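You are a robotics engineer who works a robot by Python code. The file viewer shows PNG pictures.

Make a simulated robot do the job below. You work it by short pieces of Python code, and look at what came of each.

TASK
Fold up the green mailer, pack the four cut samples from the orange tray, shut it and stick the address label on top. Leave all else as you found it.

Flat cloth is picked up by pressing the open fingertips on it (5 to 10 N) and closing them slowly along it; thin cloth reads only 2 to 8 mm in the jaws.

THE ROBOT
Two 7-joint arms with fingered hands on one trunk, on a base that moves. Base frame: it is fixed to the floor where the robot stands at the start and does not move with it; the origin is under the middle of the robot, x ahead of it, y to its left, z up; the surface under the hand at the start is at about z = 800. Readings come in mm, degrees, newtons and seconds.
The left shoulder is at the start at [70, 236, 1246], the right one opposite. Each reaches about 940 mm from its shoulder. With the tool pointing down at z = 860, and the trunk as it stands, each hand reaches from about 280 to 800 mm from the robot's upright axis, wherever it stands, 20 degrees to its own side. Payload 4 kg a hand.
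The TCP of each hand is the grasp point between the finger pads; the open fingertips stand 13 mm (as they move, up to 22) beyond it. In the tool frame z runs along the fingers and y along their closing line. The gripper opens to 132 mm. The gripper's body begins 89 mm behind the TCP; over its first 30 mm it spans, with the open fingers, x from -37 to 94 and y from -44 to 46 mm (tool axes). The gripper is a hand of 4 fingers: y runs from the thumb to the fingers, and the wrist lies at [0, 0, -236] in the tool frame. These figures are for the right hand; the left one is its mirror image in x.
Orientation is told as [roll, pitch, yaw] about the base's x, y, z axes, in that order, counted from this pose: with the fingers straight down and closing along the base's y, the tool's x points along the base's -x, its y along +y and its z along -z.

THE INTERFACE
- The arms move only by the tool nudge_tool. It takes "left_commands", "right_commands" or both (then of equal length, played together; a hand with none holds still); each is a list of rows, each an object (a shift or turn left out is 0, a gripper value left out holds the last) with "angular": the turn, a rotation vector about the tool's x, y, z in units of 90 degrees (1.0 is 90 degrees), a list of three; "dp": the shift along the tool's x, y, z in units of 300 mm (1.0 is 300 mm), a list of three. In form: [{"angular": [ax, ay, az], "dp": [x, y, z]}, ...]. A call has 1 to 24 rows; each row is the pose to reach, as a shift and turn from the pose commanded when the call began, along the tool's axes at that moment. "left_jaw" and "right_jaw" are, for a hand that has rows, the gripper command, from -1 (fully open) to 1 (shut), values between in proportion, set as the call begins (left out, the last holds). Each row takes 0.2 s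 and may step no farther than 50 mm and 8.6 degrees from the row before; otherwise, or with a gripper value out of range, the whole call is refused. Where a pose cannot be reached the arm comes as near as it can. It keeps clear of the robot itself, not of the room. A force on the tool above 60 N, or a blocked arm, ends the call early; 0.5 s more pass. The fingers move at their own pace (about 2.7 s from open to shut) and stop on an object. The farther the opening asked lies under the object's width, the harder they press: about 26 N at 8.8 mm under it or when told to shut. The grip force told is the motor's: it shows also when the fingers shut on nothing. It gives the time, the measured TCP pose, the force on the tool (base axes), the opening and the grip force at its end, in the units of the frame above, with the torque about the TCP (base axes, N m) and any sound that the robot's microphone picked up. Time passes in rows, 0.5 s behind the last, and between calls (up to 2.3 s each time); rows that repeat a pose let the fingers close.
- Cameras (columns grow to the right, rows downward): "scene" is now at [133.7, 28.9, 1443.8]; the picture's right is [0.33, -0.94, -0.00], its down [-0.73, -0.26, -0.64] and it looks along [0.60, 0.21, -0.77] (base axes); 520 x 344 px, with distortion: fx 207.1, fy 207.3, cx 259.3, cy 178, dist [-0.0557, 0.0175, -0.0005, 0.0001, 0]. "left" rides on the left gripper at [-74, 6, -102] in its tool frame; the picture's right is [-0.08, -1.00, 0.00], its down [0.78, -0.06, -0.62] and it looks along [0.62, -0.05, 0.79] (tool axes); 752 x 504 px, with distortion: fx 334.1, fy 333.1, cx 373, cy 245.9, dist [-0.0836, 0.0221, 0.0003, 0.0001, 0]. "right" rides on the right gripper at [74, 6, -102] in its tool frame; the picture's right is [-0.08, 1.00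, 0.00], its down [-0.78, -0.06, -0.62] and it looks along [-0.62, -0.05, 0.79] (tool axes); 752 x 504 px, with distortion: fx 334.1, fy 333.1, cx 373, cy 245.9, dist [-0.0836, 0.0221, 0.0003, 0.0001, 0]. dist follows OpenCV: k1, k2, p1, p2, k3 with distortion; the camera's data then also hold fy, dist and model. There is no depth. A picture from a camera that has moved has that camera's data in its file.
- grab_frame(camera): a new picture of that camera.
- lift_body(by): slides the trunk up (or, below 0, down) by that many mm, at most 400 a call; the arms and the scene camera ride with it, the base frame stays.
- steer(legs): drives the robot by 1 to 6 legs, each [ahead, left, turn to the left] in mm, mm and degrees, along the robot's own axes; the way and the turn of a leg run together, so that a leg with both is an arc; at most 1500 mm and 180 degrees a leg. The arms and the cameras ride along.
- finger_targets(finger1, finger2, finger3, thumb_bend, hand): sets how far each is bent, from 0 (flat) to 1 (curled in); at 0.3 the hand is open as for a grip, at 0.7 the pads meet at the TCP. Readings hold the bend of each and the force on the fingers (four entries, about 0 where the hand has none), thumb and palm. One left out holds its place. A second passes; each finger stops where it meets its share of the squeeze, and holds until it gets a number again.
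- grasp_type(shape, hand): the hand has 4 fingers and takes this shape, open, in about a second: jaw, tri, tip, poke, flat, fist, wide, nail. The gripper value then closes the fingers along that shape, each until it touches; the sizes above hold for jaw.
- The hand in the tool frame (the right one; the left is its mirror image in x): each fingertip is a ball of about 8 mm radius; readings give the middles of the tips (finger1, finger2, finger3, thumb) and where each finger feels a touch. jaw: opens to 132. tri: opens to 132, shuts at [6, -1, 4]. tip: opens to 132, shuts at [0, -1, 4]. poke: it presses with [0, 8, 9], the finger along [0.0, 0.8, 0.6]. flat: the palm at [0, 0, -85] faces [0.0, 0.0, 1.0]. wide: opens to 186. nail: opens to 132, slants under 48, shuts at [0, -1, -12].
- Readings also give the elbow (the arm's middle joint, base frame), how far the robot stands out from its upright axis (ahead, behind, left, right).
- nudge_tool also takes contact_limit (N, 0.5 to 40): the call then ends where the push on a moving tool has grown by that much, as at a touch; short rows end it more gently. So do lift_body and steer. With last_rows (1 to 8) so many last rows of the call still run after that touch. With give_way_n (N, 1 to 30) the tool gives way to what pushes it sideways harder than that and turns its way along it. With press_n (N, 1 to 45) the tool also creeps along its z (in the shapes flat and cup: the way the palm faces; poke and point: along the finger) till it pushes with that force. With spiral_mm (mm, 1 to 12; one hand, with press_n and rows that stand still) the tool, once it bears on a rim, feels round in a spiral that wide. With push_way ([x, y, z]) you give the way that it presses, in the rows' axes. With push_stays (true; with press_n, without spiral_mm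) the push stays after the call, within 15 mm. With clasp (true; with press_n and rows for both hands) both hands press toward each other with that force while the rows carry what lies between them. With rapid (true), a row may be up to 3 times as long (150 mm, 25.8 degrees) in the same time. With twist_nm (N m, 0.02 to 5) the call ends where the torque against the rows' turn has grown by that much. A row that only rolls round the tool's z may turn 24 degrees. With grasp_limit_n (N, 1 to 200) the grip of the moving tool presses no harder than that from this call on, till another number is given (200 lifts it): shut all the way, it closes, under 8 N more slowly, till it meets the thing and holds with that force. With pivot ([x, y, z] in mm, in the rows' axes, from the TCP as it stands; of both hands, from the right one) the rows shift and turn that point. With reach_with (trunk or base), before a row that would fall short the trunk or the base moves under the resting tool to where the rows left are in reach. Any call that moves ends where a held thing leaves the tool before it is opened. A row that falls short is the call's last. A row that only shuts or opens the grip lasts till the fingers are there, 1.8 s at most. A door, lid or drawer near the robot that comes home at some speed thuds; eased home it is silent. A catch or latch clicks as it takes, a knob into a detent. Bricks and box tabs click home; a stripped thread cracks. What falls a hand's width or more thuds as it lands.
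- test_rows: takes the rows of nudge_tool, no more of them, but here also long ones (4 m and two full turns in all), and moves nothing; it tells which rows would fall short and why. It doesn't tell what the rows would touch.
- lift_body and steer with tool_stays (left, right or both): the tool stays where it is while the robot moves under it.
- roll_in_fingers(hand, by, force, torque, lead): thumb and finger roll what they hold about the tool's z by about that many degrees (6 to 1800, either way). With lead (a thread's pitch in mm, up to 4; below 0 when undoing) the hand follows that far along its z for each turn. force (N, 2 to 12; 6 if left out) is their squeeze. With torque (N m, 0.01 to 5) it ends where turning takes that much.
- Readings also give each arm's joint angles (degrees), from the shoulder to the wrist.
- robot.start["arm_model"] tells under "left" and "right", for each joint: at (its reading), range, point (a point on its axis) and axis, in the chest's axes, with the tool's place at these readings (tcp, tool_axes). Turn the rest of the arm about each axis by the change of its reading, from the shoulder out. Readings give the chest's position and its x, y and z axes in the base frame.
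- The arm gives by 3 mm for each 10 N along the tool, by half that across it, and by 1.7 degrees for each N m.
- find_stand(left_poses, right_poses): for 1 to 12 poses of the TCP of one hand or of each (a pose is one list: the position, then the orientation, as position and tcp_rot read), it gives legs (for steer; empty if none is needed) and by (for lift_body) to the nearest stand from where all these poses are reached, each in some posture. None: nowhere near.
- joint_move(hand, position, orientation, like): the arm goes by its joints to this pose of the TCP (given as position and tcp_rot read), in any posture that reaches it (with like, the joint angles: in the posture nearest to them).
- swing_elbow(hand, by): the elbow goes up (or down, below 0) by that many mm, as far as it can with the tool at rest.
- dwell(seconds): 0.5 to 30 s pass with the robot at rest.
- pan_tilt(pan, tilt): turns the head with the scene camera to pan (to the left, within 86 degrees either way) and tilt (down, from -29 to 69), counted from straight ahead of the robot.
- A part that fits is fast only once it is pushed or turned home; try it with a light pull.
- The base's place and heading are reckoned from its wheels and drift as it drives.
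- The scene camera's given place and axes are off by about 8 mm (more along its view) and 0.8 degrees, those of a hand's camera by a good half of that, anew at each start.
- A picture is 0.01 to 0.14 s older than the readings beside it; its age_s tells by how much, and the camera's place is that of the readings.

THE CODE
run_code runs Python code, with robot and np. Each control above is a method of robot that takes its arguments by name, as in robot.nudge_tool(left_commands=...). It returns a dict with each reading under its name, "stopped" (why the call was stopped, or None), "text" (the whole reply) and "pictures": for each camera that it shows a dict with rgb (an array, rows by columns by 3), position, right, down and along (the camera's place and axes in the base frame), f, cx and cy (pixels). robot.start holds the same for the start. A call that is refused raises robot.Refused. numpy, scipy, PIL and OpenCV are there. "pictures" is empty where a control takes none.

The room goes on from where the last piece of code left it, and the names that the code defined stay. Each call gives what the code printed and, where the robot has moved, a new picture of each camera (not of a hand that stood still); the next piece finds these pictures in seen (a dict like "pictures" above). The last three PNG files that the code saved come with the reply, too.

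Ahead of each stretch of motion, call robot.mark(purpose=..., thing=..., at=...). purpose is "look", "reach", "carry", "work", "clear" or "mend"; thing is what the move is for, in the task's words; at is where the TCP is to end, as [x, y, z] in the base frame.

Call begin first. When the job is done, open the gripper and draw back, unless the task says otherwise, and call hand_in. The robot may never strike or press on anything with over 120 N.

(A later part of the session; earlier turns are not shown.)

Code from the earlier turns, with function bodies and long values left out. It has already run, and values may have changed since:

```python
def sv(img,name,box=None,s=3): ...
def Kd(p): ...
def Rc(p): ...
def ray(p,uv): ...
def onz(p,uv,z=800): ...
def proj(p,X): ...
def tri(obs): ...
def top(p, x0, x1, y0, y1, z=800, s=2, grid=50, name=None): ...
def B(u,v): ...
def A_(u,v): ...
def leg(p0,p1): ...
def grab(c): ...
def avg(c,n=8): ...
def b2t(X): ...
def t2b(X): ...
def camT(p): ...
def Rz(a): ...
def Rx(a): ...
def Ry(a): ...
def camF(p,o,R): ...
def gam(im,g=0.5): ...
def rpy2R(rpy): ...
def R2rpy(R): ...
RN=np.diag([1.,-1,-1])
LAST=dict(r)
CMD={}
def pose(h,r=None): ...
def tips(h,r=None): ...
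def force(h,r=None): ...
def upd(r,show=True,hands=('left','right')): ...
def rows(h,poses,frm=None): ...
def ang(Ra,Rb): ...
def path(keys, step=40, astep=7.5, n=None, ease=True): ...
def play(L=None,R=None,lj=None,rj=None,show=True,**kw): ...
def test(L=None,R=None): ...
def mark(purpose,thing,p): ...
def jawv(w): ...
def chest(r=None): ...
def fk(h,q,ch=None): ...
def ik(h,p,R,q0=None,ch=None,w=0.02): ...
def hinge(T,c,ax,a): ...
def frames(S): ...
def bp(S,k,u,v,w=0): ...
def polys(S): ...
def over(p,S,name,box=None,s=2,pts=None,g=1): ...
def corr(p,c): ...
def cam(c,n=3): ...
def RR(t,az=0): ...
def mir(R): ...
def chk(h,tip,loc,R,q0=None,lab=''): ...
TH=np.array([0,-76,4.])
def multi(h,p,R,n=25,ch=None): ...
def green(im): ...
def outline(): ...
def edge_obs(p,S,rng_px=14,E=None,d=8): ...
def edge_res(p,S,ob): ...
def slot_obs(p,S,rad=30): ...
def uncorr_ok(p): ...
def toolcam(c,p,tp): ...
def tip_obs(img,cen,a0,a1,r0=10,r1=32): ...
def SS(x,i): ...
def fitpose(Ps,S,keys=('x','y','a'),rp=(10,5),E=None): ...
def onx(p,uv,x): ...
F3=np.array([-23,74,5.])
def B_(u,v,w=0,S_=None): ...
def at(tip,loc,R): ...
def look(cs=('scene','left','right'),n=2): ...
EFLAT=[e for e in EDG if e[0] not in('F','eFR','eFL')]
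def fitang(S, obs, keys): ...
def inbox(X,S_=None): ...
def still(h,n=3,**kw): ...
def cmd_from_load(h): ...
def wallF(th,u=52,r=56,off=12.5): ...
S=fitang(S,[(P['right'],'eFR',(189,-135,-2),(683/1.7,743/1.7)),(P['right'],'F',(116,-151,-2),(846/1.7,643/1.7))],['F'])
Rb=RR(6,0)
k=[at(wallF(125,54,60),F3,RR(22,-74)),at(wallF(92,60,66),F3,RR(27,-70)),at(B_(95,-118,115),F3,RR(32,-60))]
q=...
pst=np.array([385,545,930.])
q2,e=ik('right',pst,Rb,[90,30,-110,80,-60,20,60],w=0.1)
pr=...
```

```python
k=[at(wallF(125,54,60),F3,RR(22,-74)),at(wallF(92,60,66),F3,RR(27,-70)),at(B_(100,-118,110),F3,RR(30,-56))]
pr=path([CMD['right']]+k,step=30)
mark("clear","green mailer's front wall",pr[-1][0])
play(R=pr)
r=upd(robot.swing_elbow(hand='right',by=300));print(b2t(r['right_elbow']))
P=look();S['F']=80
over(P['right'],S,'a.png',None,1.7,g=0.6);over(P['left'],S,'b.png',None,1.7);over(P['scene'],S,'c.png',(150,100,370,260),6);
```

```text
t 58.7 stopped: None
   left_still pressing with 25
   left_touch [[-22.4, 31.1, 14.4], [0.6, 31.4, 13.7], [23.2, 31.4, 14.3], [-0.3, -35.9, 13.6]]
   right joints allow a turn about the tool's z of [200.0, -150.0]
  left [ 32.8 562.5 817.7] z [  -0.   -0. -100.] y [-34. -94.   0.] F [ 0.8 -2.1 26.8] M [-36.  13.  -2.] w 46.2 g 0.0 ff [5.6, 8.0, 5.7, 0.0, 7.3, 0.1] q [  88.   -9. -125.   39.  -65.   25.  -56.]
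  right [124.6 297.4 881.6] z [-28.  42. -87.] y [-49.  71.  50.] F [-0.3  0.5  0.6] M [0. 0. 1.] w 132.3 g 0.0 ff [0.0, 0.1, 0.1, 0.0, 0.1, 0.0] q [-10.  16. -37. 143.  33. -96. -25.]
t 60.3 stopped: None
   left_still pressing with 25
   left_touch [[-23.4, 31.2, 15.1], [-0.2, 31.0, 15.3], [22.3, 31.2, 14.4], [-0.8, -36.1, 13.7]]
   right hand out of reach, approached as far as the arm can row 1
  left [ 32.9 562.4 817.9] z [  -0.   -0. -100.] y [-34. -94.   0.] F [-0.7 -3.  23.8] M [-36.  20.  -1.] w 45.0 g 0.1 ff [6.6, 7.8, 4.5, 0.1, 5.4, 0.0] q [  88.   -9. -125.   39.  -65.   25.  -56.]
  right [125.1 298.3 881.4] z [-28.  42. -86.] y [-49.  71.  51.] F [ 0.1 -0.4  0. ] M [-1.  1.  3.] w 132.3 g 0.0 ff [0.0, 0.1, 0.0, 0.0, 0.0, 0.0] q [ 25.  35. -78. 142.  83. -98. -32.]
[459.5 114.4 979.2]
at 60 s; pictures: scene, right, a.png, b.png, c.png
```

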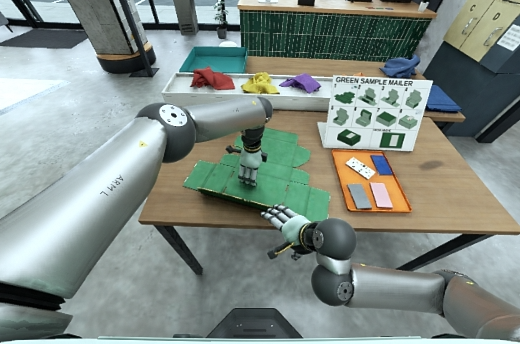

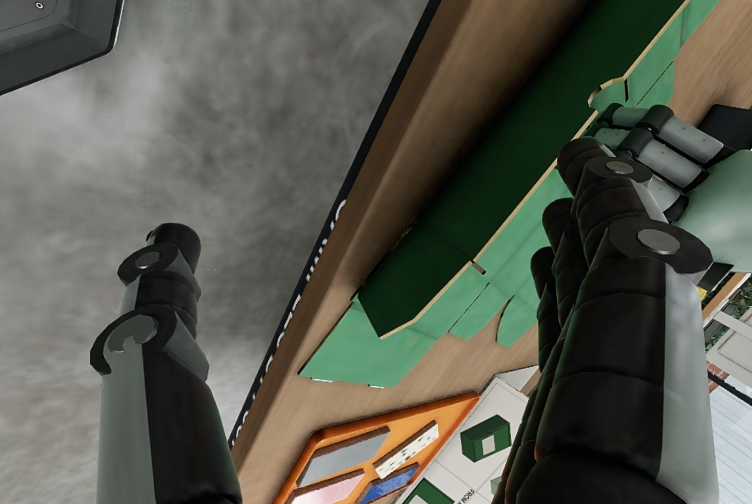

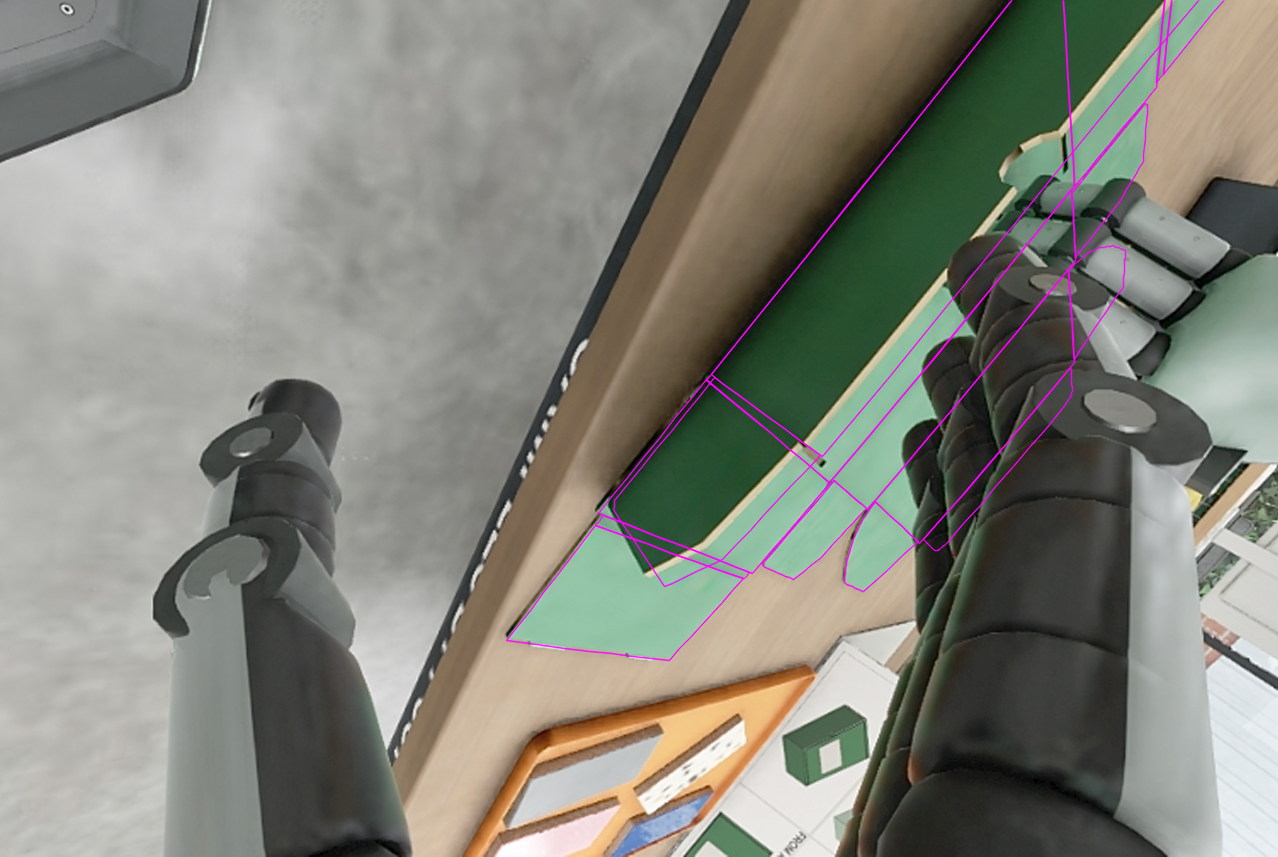

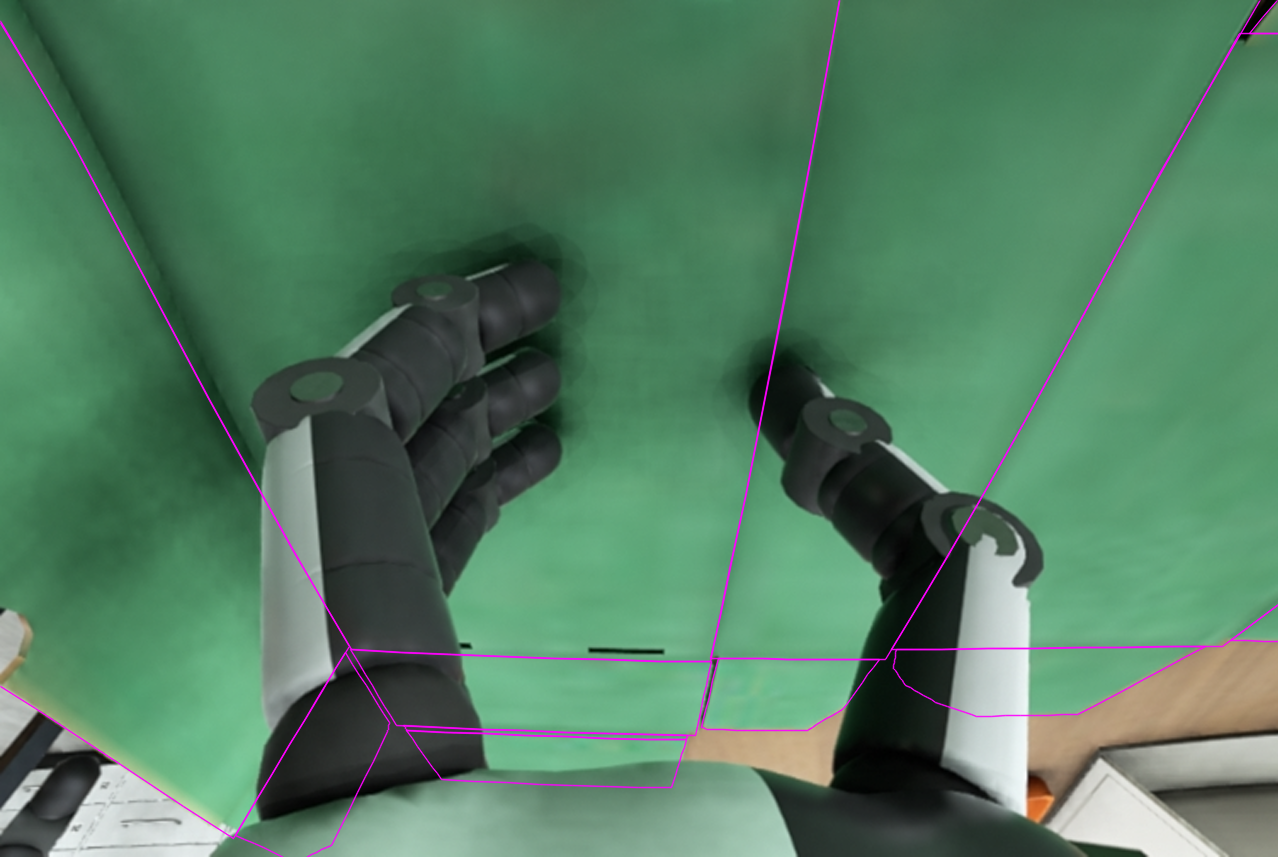

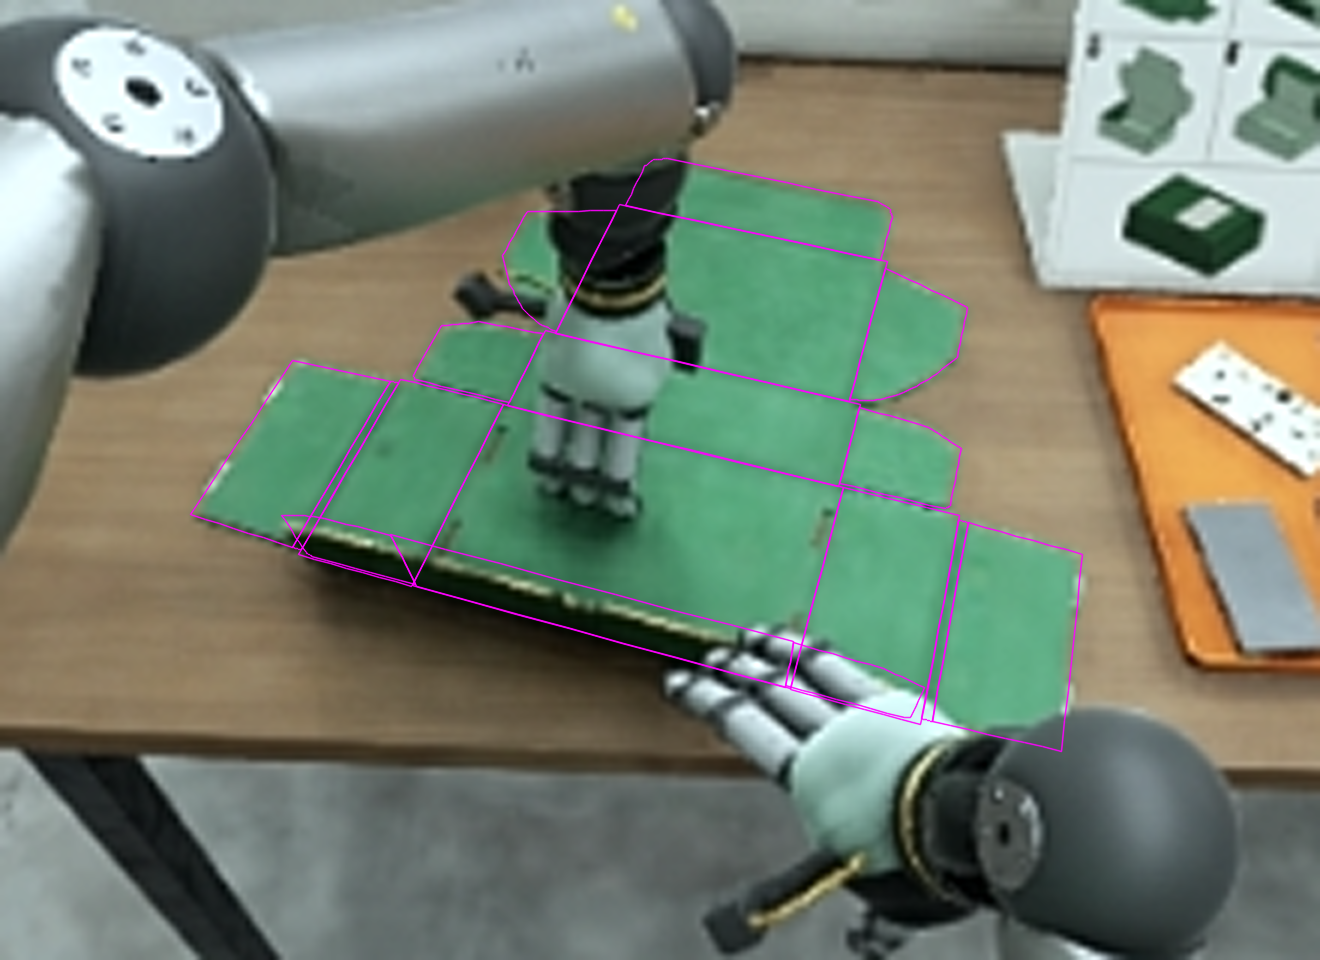

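```python
S=fitang(S,[(P['right'],'eFR',(189,-135,-1),(648/1.7,574/1.7)),(P['right'],'F',(10,-151,-1),(1008/1.7,197/1.7)),(P['right'],'F',(-10,-151,-1),(1062/1.7,134/1.7))],['F'])
CMD['right']=pose('right')
def tq(R=None,L=None):
    a={}
    if L:a['left_commands']=rows('left',L[:24])
    if R:a['right_commands']=rows('right',R[:24])
    return robot.test_rows(**a)['text'].split('\n')[0][:170]
end=(np.array([385,545,900.]),RR(10,0))
import itertools
for t1,az1,p1 in itertools.product((45,60),(-70,-50,-30),((170,330,880),(230,400,880))):
    pr=path([CMD['right'],(np.array(p1,float),RR(t1,az1)),(np.array([300,480,890.]),RR(45,-10)),end],step=45,astep=8.2)
    print(t1,az1,p1,len(pr),tq(R=pr))
```

```text
{'F': 74.0} [ 1.6  3.5  7.  -6.7 -1.2  1.2]
45 -70 (170, 330, 880) 16 right hand would fall short: row 3, 4, 5, 6, 7, 8, 9, 10, 11, 12, 13, 14, 15, 16 (row 3: joint 4, 5 at its end (1 is at the shoulder); short by 7.0 mm and 3.0 degrees; an
45 -70 (230, 400, 880) 17 right hand would fall short: row 4, 5, 6, 7, 8, 9, 10, 11, 12, 13, 14, 15, 16, 17 (row 4: the arm would meet the robot's body; short by 17.0 mm and 3.0 degrees; another p
45 -50 (170, 330, 880) 13 right hand would fall short: row 4, 5, 6, 7, 8, 9, 10, 11, 12, 13 (row 4: the arm would meet the robot's body; short by 5.0 mm and 1.0 degrees; another posture of the arm
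45 -50 (230, 400, 880) 14 right hand would fall short: row 5, 6, 7, 8, 9, 10, 11, 12, 13, 14 (row 5: the arm would meet the robot's body; short by 13.0 mm and 4.0 degrees; another posture of the a
45 -30 (170, 330, 880) 16 right hand would fall short: row 5, 6, 7, 8, 9, 10, 11, 12, 13, 14, 15, 16 (row 5: the arm would meet the robot's body; short by 10.0 mm and 4.0 degrees; another posture 
45 -30 (230, 400, 880) 12 right hand would fall short: row 4, 5, 6, 7, 8, 9, 10, 11, 12 (row 4: the arm would meet the robot's body; short by 33.0 mm and 6.0 degrees; another posture of the arm re
60 -70 (170, 330, 880) 18 right hand would fall short: row 3, 4, 5, 6, 7, 8, 9, 10, 11, 12, 13, 14, 15, 16, 17, 18 (row 3: joint 4, 5 at its end (1 is at the shoulder); short by 10.0 mm and 6.0 de
60 -70 (230, 400, 880) 18 right hand would fall short: row 3, 4, 5, 6, 7, 8, 9, 10, 11, 12, 13, 14, 15, 16, 17, 18 (row 3: the arm would meet the robot's body; short by 23.0 mm and 5.0 degrees; an
60 -50 (170, 330, 880) 15 right hand would fall short: row 3, 4, 5, 6, 7, 8, 9, 10, 11, 12, 13, 14, 15 (row 3: the arm would meet the robot's body; short by 11.0 mm and 6.0 degrees; another postur
60 -50 (230, 400, 880) 15 right hand would fall short: row 3, 4, 5, 6, 7, 8, 9, 10, 11, 12, 13, 14, 15 (row 3: the arm would meet the robot's body; short by 25.0 mm and 5.0 degrees; another postur
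60 -30 (170, 330, 880) 18 right hand would fall short: row 4, 5, 6, 7, 8, 9, 10, 11, 12, 13, 14, 15, 16, 17, 18 (row 4: the arm would meet the robot's body; short by 4.0 mm and 2.0 degrees; anothe
60 -30 (230, 400, 880) 14 right hand would fall short: row 4, 5, 6, 7, 8, 9, 10, 11, 12, 13, 14 (row 4: the arm would meet the robot's body; short by 16.0 mm and 4.0 degrees; another posture of th
at 60 s; pictures: scene
```

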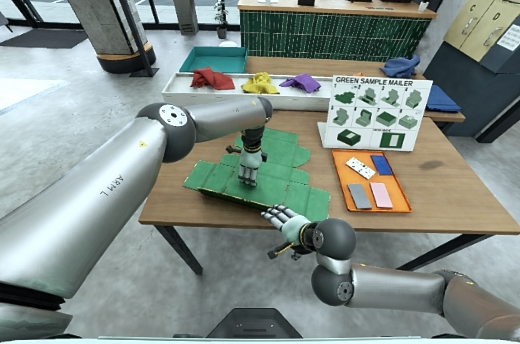

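```python
q1=np.array(LAST['right_joint angles']);res=[]
HP=np.array([[23,74,5],[-23,74,5],[0,-76,4],[90,6,-102],[0,0,-236]])
for X,Y,Z in[(385,545,930),(385,480,960),(420,400,960),(350,330,950)]:
  for t,az in[(6,0),(25,0),(45,0),(35,-30),(60,-30)]:
    for q0 in([100,35,-120,70,-65,25,35],[60,65,-95,110,-30,10,40],[40,60,-100,130,20,-40,30]):
        q2,e=ik('right',np.array([X,Y,Z],float),RR(t,az),q0,w=0.1)
        if e>1:continue
        T_=[fk('right',q1+(q2-q1)*s_) for s_ in np.linspace(0,1,13)]
        pts=np.array([p_+HP@R_.T for p_,R_,_ in T_])
        res.append((round(pts[:,:,0].min()),round(pts[1:,:4,2].min()),(X,Y,Z,t,az),q2.round()))
res.sort(key=lambda a:-min(a[0],70)-min(a[1],840))
for a in res[:14]:print(a)
```

```text
(69, 845, (385, 545, 930, 60, -30), array([ 76.,  70., -99.,  81., -20.,  39.,  59.]))
(69, 845, (385, 545, 930, 60, -30), array([ 66.,  69., -84.,  81., -28.,  38.,  54.]))
(69, 845, (385, 545, 930, 60, -30), array([ 70.,  70., -90.,  81., -25.,  38.,  56.]))
(69, 856, (385, 480, 960, 35, -30), array([ 82.,  73., -85.,  98., -59.,  17.,  59.]))
(69, 856, (385, 480, 960, 35, -30), array([ 82.,  73., -84.,  98., -59.,  17.,  58.]))
(69, 850, (385, 480, 960, 60, -30), array([  88.,   81., -109.,   97.,  -19.,   35.,   61.]))
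(69, 849, (385, 480, 960, 60, -30), array([ 67.,  81., -85.,  97., -25.,  35.,  58.]))
(69, 849, (385, 480, 960, 60, -30), array([ 65.,  81., -83.,  97., -26.,  35.,  58.]))
(69, 861, (420, 400, 960, 35, -30), array([ 104.,   87., -109.,  110.,  -56.,   19.,   57.]))
(69, 858, (420, 400, 960, 35, -30), array([ 76.,  87., -80., 110., -58.,  19.,  57.]))
(69, 857, (420, 400, 960, 35, -30), array([ 70.,  87., -74., 110., -58.,  19.,  57.]))
(69, 854, (420, 400, 960, 60, -30), array([  96.,   95., -117.,  105.,  -26.,   38.,   53.]))
(69, 849, (420, 400, 960, 60, -30), array([ 66.,  94., -90., 106., -21.,  38.,  55.]))
(69, 848, (420, 400, 960, 60, -30), array([ 55.,  94., -80., 106., -20.,  38.,  56.]))
at 60 s; pictures: none, as the robot has not moved
```

```python
pj=np.array([385,480,960.]);Rj=RR(35,-30)
q2,e=ik('right',pj,Rj,[82,73,-85,98,-59,17,59],w=0.1)
ok=True
for s_ in np.linspace(0,1,9):
    p_,R_,pts=fk('right',q1+(q2-q1)*s_);X=inbox(p_+HP[:4]@R_.T);print(X.round().tolist())
    ok&=bool(all((x[2]>90) or x[1]<-125 or x[0]>215 for x in X))
print(ok)
if ok:
    mark("reach","green mailer's back wall",pj)
    r=upd(robot.joint_move(hand='right',position=t2b(pj).tolist(),orientation=R2rpy(Rj).tolist(),like=q2.tolist()));CMD['right']=(pj,Rj)
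```

```text
[[71.0, -161.0, 112.0], [100.0, -125.0, 112.0], [186.0, -224.0, 36.0], [116.0, -284.0, 169.0]]
[[66.0, -66.0, 154.0], [96.0, -35.0, 170.0], [186.0, -99.0, 66.0], [107.0, -204.0, 161.0]]
[[47.0, -10.0, 202.0], [73.0, 17.0, 229.0], [169.0, -4.0, 113.0], [98.0, -139.0, 166.0]]
[[26.0, 16.0, 228.0], [47.0, 41.0, 261.0], [146.0, 60.0, 147.0], [98.0, -92.0, 168.0]]
[[22.0, 30.0, 224.0], [37.0, 56.0, 259.0], [136.0, 101.0, 153.0], [115.0, -59.0, 162.0]]
[[48.0, 45.0, 202.0], [56.0, 75.0, 235.0], [157.0, 125.0, 134.0], [158.0, -35.0, 155.0]]
[[105.0, 59.0, 181.0], [108.0, 96.0, 208.0], [217.0, 131.0, 108.0], [223.0, -21.0, 161.0]]
[[183.0, 66.0, 176.0], [187.0, 109.0, 192.0], [303.0, 110.0, 95.0], [296.0, -20.0, 190.0]]
[[266.0, 61.0, 195.0], [276.0, 106.0, 195.0], [391.0, 55.0, 110.0], [364.0, -31.0, 243.0]]
False
at 60 s; pictures: none, as the robot has not moved
```

```python
for p1,t1,az1 in[((250,310,900),32,-56),((250,340,910),36,-56),((230,330,920),40,-56),((250,300,880),42,-50),((280,330,900),40,-65),((280,330,900),35,-65),((300,360,930),40,-70)]:
    pr=path([CMD['right'],(np.array(p1,float),RR(t1,az1))],step=40)
    q=q1.copy()
    for p_,R_ in pr: q,e=ik('right',p_,R_,q,w=0.1)
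    print(p1,t1,az1,len(pr),q.round(),tq(R=pr)[:120])
```

```text
(250, 310, 900) 32 -56 4 [  -5.   26.  -25.  144.   81. -111.  -73.] right hand would fall short: row 2, 3, 4 (row 2: joint 4, 5 at its end (1 is at the shoulder); short by 29.0 mm and 0.0 
(250, 340, 910) 36 -56 4 [  -7.    5.   -9.  142.   61. -110.  -78.] every row is in reach
(230, 330, 920) 40 -56 3 [  -5.   17.  -21.  144.   84. -108.  -83.] right hand would fall short: row 1, 2, 3 (row 1: joint 4, 5 at its end (1 is at the shoulder); short by 10.0 mm and 1.0 
(250, 300, 880) 42 -50 4 [ -14.  -10.    4.  142.   70. -112. -112.] right hand would fall short: row 2, 3, 4 (row 2: joint 4, 5 at its end (1 is at the shoulder); short by 33.0 mm and 3.0 
(280, 330, 900) 40 -65 4 [ -12.   -1.   -3.  144.   71. -103.  -88.] right hand would fall short: row 2, 3, 4 (row 2: joint 4, 5 at its end (1 is at the shoulder); short by 46.0 mm and 6.0 
(280, 330, 900) 35 -65 4 [ -11.   10.   -9.  143.   67. -105.  -73.] right hand would fall short: row 2, 3, 4 (row 2: joint 4, 5 at its end (1 is at the shoulder); short by 36.0 mm and 2.0 
(300, 360, 930) 40 -70 5 [  -6.    6.   -4.  143.   65. -105.  -72.] right hand would fall short: row 2, 3, 4, 5 (row 2: joint 4, 5 at its end (1 is at the shoulder); short by 32.0 mm and 3
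at 60 s; pictures: scene
```

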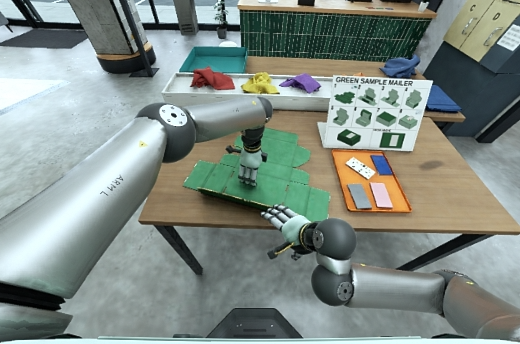

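```python
Sn=dict(S);PW=np.vstack([np.linspace(P_[i],P_[(i+1)%len(P_)],8) for k_,P_ in polys(Sn).items() if k_ in('F','eFR') for i in range(len(P_))])
lp,lR=pose('left');PL=lp-np.outer(np.linspace(0,330,12),lR[:,2])
HP2=np.array([[23,74,5],[-23,74,5],[0,-76,4],[0,-60,-45],[90,6,-102],[0,0,-120],[0,0,-236]])
res=[]
for X,Y,Z in[(400,480,980),(450,430,980),(480,380,1000),(430,330,980),(350,380,980)]:
  for t,az in[(15,-30),(35,-30),(35,-55),(55,-50),(20,-55),(40,-10)]:
    for q0 in([90,70,-100,105,-55,15,60],[60,85,-75,115,-50,0,60],[45,70,-100,130,10,-30,40]):
        q2,e=ik('right',np.array([X,Y,Z],float),RR(t,az),q0,w=0.1)
        if e>1:continue
        T_=[fk('right',q1+(q2-q1)*s_) for s_ in np.linspace(0.06,1,16)]
        pts=np.array([p_+HP2@R_.T for p_,R_,_ in T_]).reshape(-1,3)
        dw=np.linalg.norm(pts[:,None]-PW[None],axis=2).min();dl=np.linalg.norm(pts[:,None]-PL[None],axis=2).min()
        L_=np.linalg.norm(np.diff([a[0] for a in T_],axis=0),axis=1).sum()
        res.append((round(dw),round(dl),round(pts[:,2].min()),round(L_),(X,Y,Z,t,az),q2.round()))
res.sort(key=lambda a:-min(a[0],50)-min(a[1],140)/2+a[3]/40)
for a in res[:12]:print(a)
```

```text
(49, 183, 844, 429, (430, 330, 980, 55, -50), array([ 51., 114., -84., 129.,  -7.,  17.,  69.]))
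(42, 172, 847, 450, (430, 330, 980, 55, -50), array([ 67., 114., -94., 129., -15.,  17.,  67.]))
(38, 146, 851, 388, (350, 380, 980, 55, -50), array([  87.,  102., -107.,  133.,  -21.,    1.,   73.]))
(37, 166, 847, 367, (350, 380, 980, 55, -50), array([ 57., 101., -82., 133., -14.,   2.,  75.]))
(37, 163, 848, 370, (350, 380, 980, 55, -50), array([ 61., 101., -85., 133., -15.,   2.,  74.]))
(38, 159, 851, 472, (430, 330, 980, 35, -55), array([ 58., 108., -68., 133., -43.,   5.,  85.]))
(38, 170, 845, 488, (480, 380, 1000, 55, -50), array([ 56., 109., -79., 117., -15.,  25.,  71.]))
(36, 150, 852, 482, (430, 330, 980, 35, -55), array([ 67., 107., -74., 133., -46.,   4.,  84.]))
(36, 159, 851, 485, (430, 330, 980, 55, -50), array([  92.,  116., -108.,  129.,  -29.,   16.,   64.]))
(32, 156, 845, 463, (450, 430, 980, 55, -50), array([ 60.,  99., -80., 114., -19.,  18.,  72.]))
(33, 161, 847, 505, (480, 380, 1000, 55, -50), array([ 68., 109., -87., 117., -21.,  24.,  69.]))
(31, 154, 845, 466, (450, 430, 980, 55, -50), array([ 62.,  99., -82., 114., -19.,  18.,  71.]))
at 60 s; pictures: none, as the robot has not moved
```

```python
pj=np.array([350,380,980.]);Rj=RR(55,-50)
q2,e=ik('right',pj,Rj,[57,101,-82,133,-14,2,75],w=0.1)
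mark("reach","green mailer's back wall",pj)
r=upd(robot.joint_move(hand='right',position=t2b(pj).tolist(),orientation=R2rpy(Rj).tolist(),like=q2.tolist()));CMD['right']=(pj,Rj)
P=look();S=fitpose([P['scene']],S,rp=(16,10),E=EFLAT)
```

```text
t 63.5 stopped: None
   left_still pressing with 25
   left_touch [[-22.5, 31.0, 13.7], [1.2, 30.9, 14.4], [24.2, 30.8, 13.3], [1.3, -35.9, 13.7]]
  left [ 32.9 562.4 817.6] z [  -0.   -0. -100.] y [-34. -94.   0.] F [-1.4 -2.5 26.7] M [-44.  21.  -2.] w 46.6 g 0.1 ff [7.4, 9.6, 3.1, 0.1, 6.0, 0.0] q [  88.   -9. -125.   39.  -65.   25.  -56.]
  right [350.6 380.1 979.7] z [-53.  63. -57.] y [-37.  44.  82.] F [ 0.1  0.2 -0.4] M [-2. -4.  1.] w 132.3 g 0.2 ff [0.0, 0.0, 0.0, 0.0, 0.0, 0.0] q [ 53. 102. -80. 133. -12.   2.  74.]
fit {'x': 46.5, 'y': 509.2, 'a': -16.6} [97] rms 0.24
at 63 s; pictures: scene, right
```

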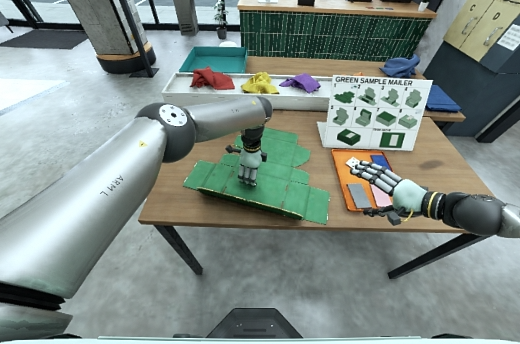

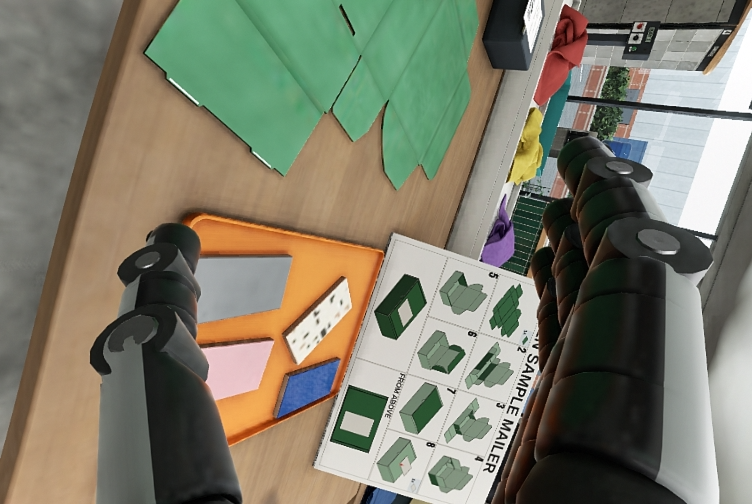

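```python
Pcard=P['right'];sv(np.rot90(Pcard['rgb'][225:504,305:560]),'a.png',None,4.5)
def loadcmd(h,k=0.47):
    p,R=pose(h);f=R.T@force(h);return (p-R@(f*[.15,.15,k]),R)
CMD['left']=loadcmd('left');p0,R0=CMD['left']
Rp=Rz(S['a'])@Rx(16)@RN
pw=bp(S,'F',-30,-77.5-44,-1);pup=pw-Rp[:,2]*58
pl=path([(p0,R0),(p0+[-2,-8,60],R0),(B_(-30,-50,108),Rz(S['a'])@Rx(10)@RN),(pup,Rp)],step=30)
Rb=RR(8,0);pst=np.array([400,560,925.])
pr=path([CMD['right'],(pst,Rb)],n=max(len(pl),10))
if len(pl)<len(pr): pl=path([(p0,R0),(p0+[-2,-8,60],R0),(B_(-30,-50,108),Rz(S['a'])@Rx(10)@RN),(pup,Rp)],n=len(pr))
print(len(pl),tq(L=pl,R=pr),max(ang(a[1],b[1]) for a,b in zip(pr,pr[1:])))
print(np.array([np.r_[inbox(p+R@[0,34,5]),inbox(p+R@[0,-36,4])] for p,R in pl]))
```

```text
10 every row is in reach 7.7298050693703555
[[ -30.1   12.7   16.6  -26.1   82.6   17.4]
 [ -30.    10.    37.9  -26.    79.9   38.6]
 [ -29.8    5.4   56.4  -25.8   75.3   57.1]
 [ -29.5   -6.1   70.8  -26.4   63.7   74.5]
 [ -29.6  -28.2   84.3  -27.6   41.4   91.1]
 [ -29.9  -55.1   94.   -28.9   14.2  103.9]
 [ -30.   -80.2   97.3  -29.9  -11.4  110.1]
 [ -30.1 -101.4   95.   -30.1  -33.1  110.6]
 [ -30.1 -121.    90.2  -30.1  -53.4  108.4]
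 [ -30.  -137.9   83.6  -30.   -70.9  103.9]]
at 63 s; pictures: scene, a.png
```

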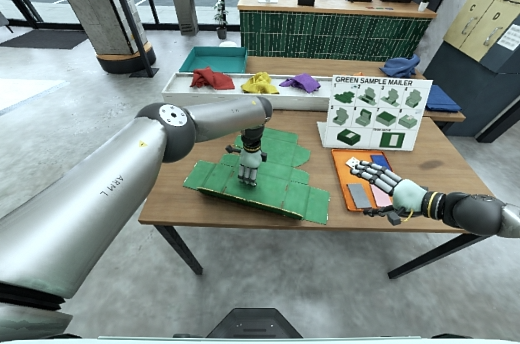

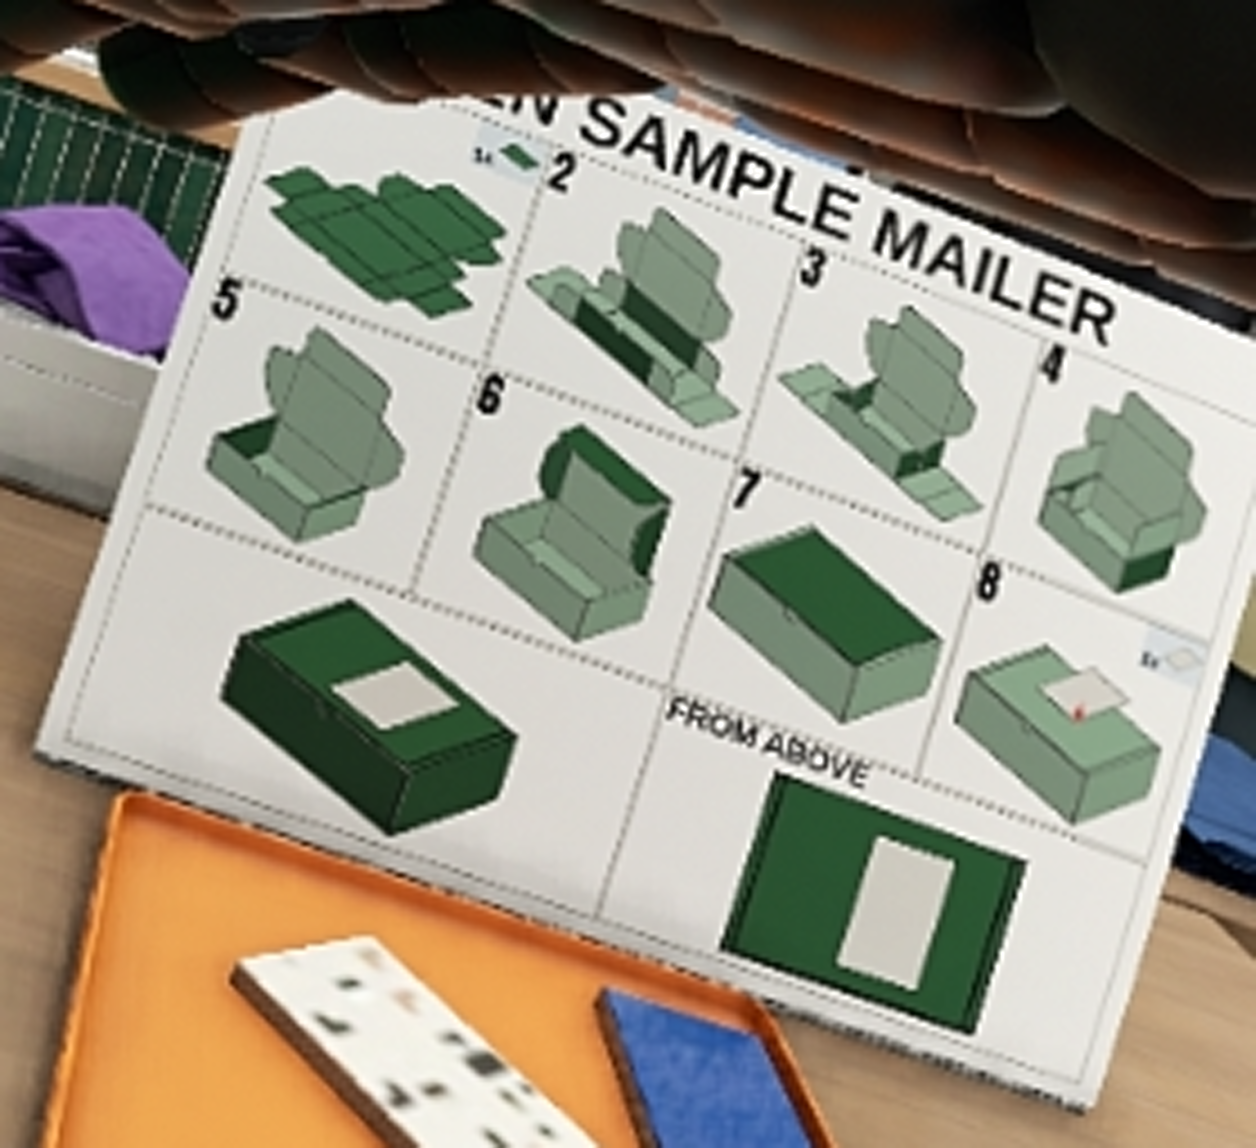

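```python
mark("reach","green mailer's front wall",pw)
play(L=pl,R=pr)
print(pose('left')[0]-CMD['left'][0],pose('right')[0]-CMD['right'][0])
P=look();S=fitpose([P['scene']],S,rp=(16,10),E=EFLAT)
over(P['left'],S,'b.png',None,1.7);over(P['right'],S,'a.png',None,1.7);
```

```text
t 66.6 stopped: None
   left joints allow a turn about the tool's z of [160.0, -190.0]
   right joints allow a turn about the tool's z of [150.0, -210.0]
  left [-13.9 414.8 901.6] z [  8.  27. -96.] y [-27. -92. -28.] F [-0.5 -0.4  0. ] M [2. 1. 3.] w 46.3 g 0.1 ff [0.1, 0.1, 0.0, 0.0, 0.1, 0.0] q [ 100.   25. -110.  116.  -67.  -15.  -18.]
  right [399.5 560.7 924. ] z [-14.  -0. -99.] y [-99.   0.  14.] F [-0.5 -0.   0. ] M [-0. -1. -1.] w 132.3 g 0.1 ff [0.0, 0.1, 0.0, 0.1, 0.0, 0.0] q [ 93.  39. -99.  57. -83.  14.  18.]
[-1.2 -0.8  0.3] [-0.5  0.7 -1. ]
fit {'x': 46.7, 'y': 508.9, 'a': -16.5} [95] rms 0.22
at 67 s; pictures: scene, right, left, b.png, a.png
```

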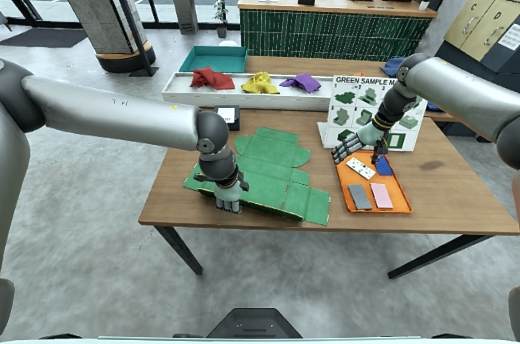

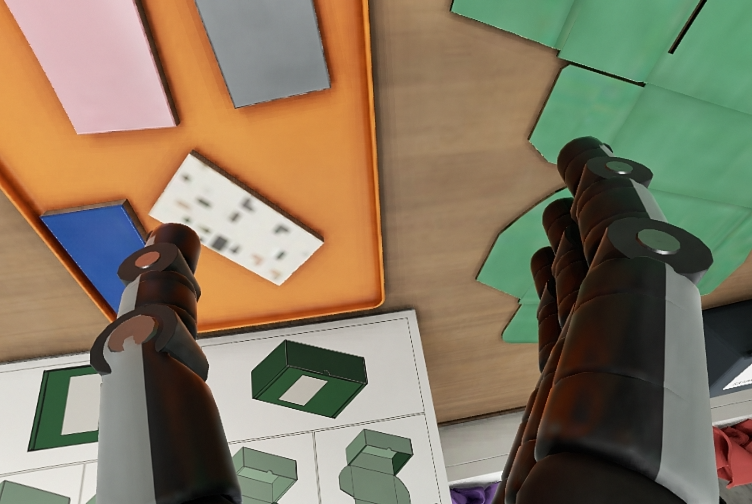

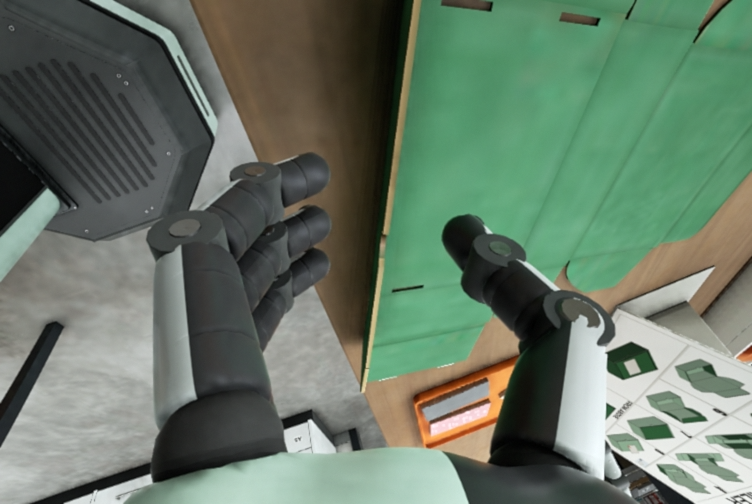

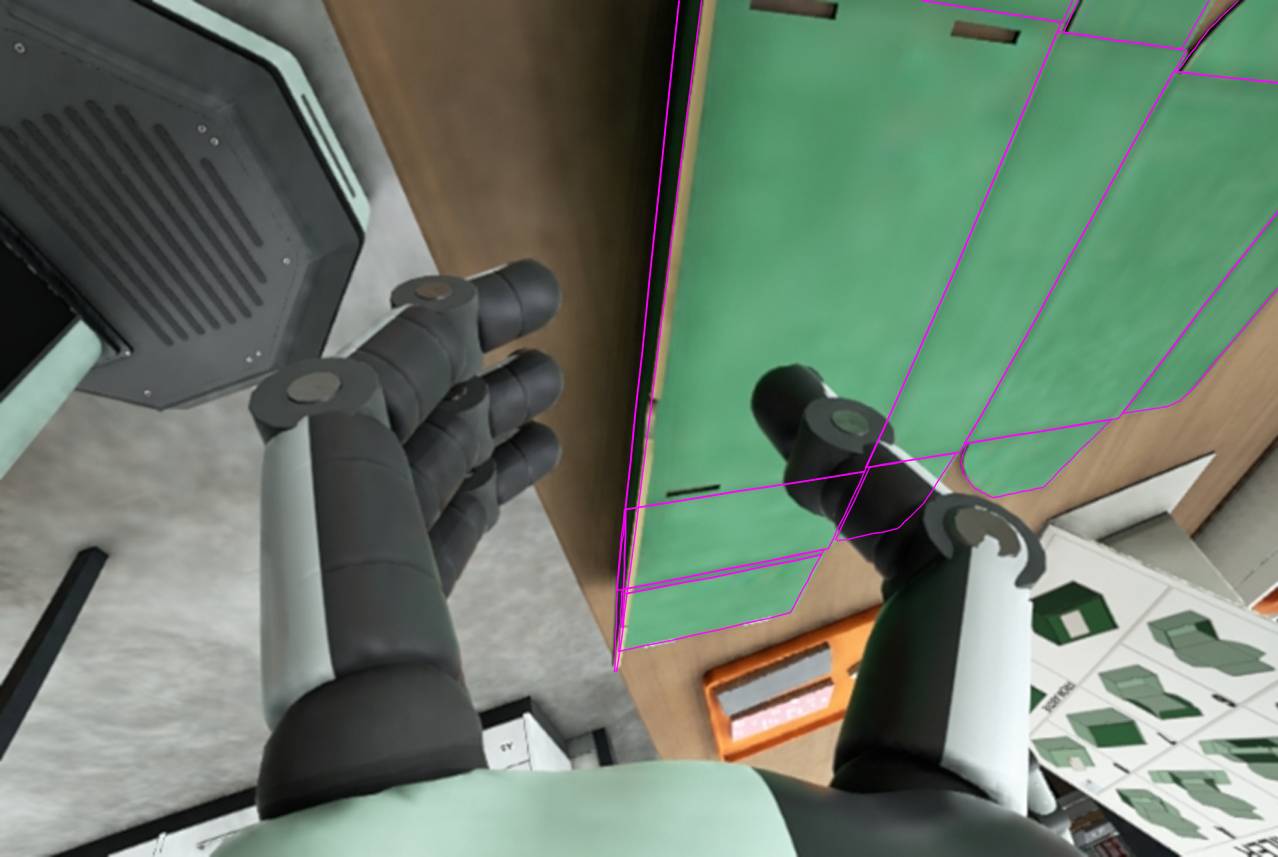

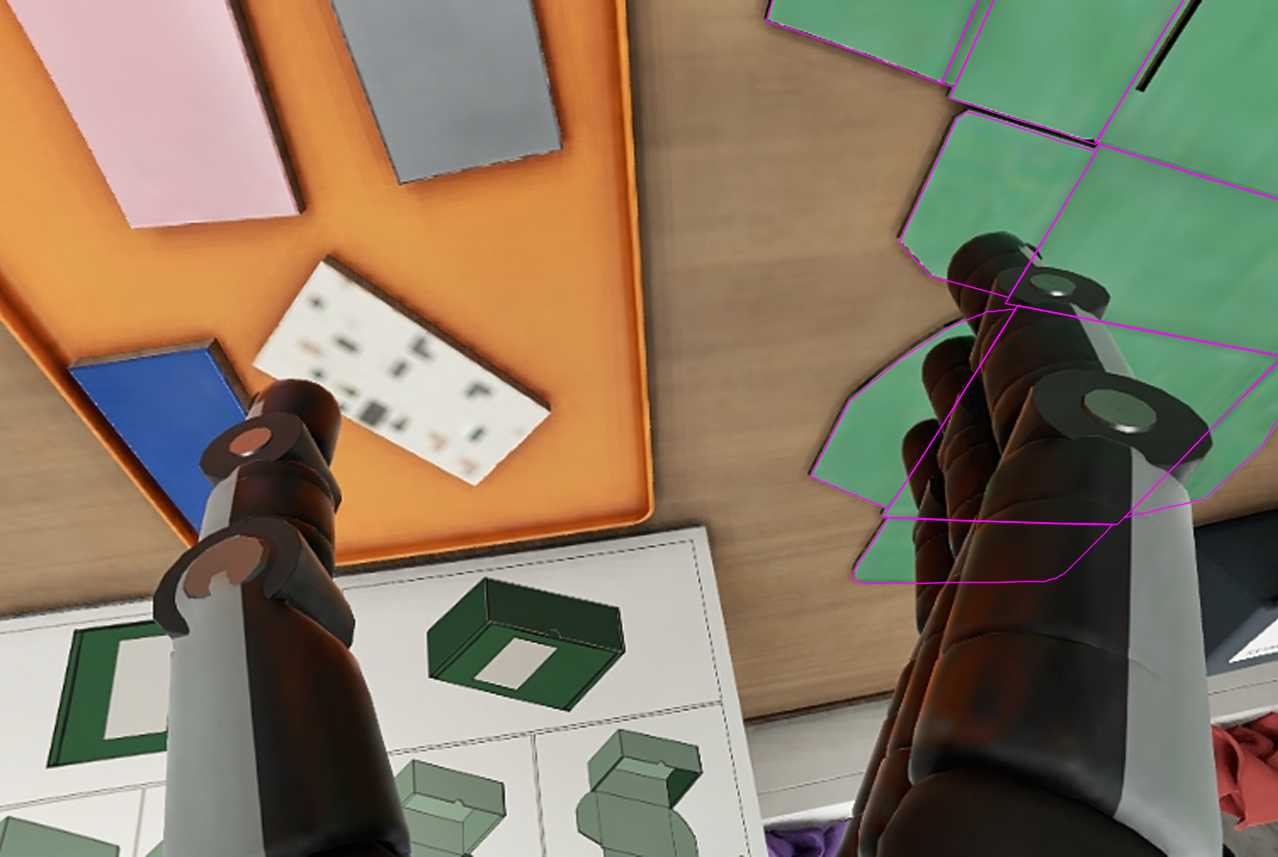

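```python
Ptiles=P['right']
print(onz(P['left'],np.array([(325,0),(435,265),(615,660),(655,755)])/1.7,800.5))
CMD['left']=pose('left')[0],CMD['left'][1]
pw=bp(S,'F',-30,-77.5-44,-0.5)
pl=path([CMD['left'],(pw,Rp)],n=4)
play(L=pl+[pl[-1]]*3,lj=1,grasp_limit_n=18)
mark("reach","green mailer's back wall",pst)
r=upd(robot.finger_targets(finger1=0.0,finger2=0.0,finger3=0.0,thumb_bend=1.0,hand='right'))
print(np.array(r['right_fingertips']),r['right_bend'],np.array(r['left_fingertips']))
P=look();over(P['scene'],S,'a.png',(300,80,450,230),7,pts=tips('right'),g=0.7);
```

```text
[[-104.4  367.3  800.5]
 [ -22.2  364.2  800.5]
 [ 309.4  356.7  800.5]
 [ 547.   346.6  800.5]]
t 68.5 stopped: None
   left_mean force [0.13, 0.19, -0.09]
   left_touch [None, None, [22.5, 0.2, 6.0], [0.1, -3.1, 3.8]]
   right_mean force [-0.04, 0.12, 0.19]
   left joints allow a turn about the tool's z of [160.0, -200.0]
  left [ -9.  432.8 844.3] z [  8.  27. -96.] y [-27. -92. -28.] F [0.8 0.  0.9] M [ 1. -3. -7.] w 0.0 g 3.1 ff [0.1, 0.0, 1.2, 0.0, 1.3, 0.0] q [  93.   23. -113.  108.  -61.  -19.  -24.]
  right [399.9 560.8 923.7] z [-14.  -0. -99.] y [-99.   0.  14.] F [-0.5 -0.4 -0.1] M [ 0.  0. -4.] w 132.3 g 0.1 ff [0.0, 0.0, 0.0, 0.0, 0.0, 0.1] q [ 93.  39. -99.  57. -83.  14.  18.]
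t 69.8 stopped: None
   left_mean force [0.02, -0.27, 0.1]
   left_touch [[-23.2, -0.5, 4.5], [-0.1, -0.5, 3.9], [22.8, -0.2, 4.7], [-0.2, -2.7, 2.8]]
   right_mean force [-0.13, -0.21, 0.02]
  left [ -9.  432.8 844.1] z [  9.  27. -96.] y [-27. -92. -28.] F [-0.4  0.   0.1] M [ 1. -4. -4.] w 0.3 g 18.1 ff [4.7, 4.4, 7.0, 0.0, 15.9, 0.0] q [  93.   23. -113.  108.  -61.  -19.  -24.]
  right [399.9 560.8 923.7] z [-14.  -0. -99.] y [-99.   0.  14.] F [-0.3  0.9 -0.5] M [0. 1. 3.] w 92.1 g 0.1 ff [0.0, 0.1, 0.0, 0.1, 0.0, 0.0] q [ 93.  39. -99.  57. -83.  14.  18.]
[[ 23.1 103.  -11.8]
 [  0.4 102.9 -12.4]
 [-23.1  99.1  -8.5]
 [  0.1  -0.9   3.9]] [0.0, 0.0, 0.03, 0.87] [[-23.8   6.    4.3]
 [ -0.9   5.8   4.2]
 [ 22.6   6.    4.5]
 [  0.1 -10.3   3.1]]
at 70 s; pictures: scene, right, left, a.png
```

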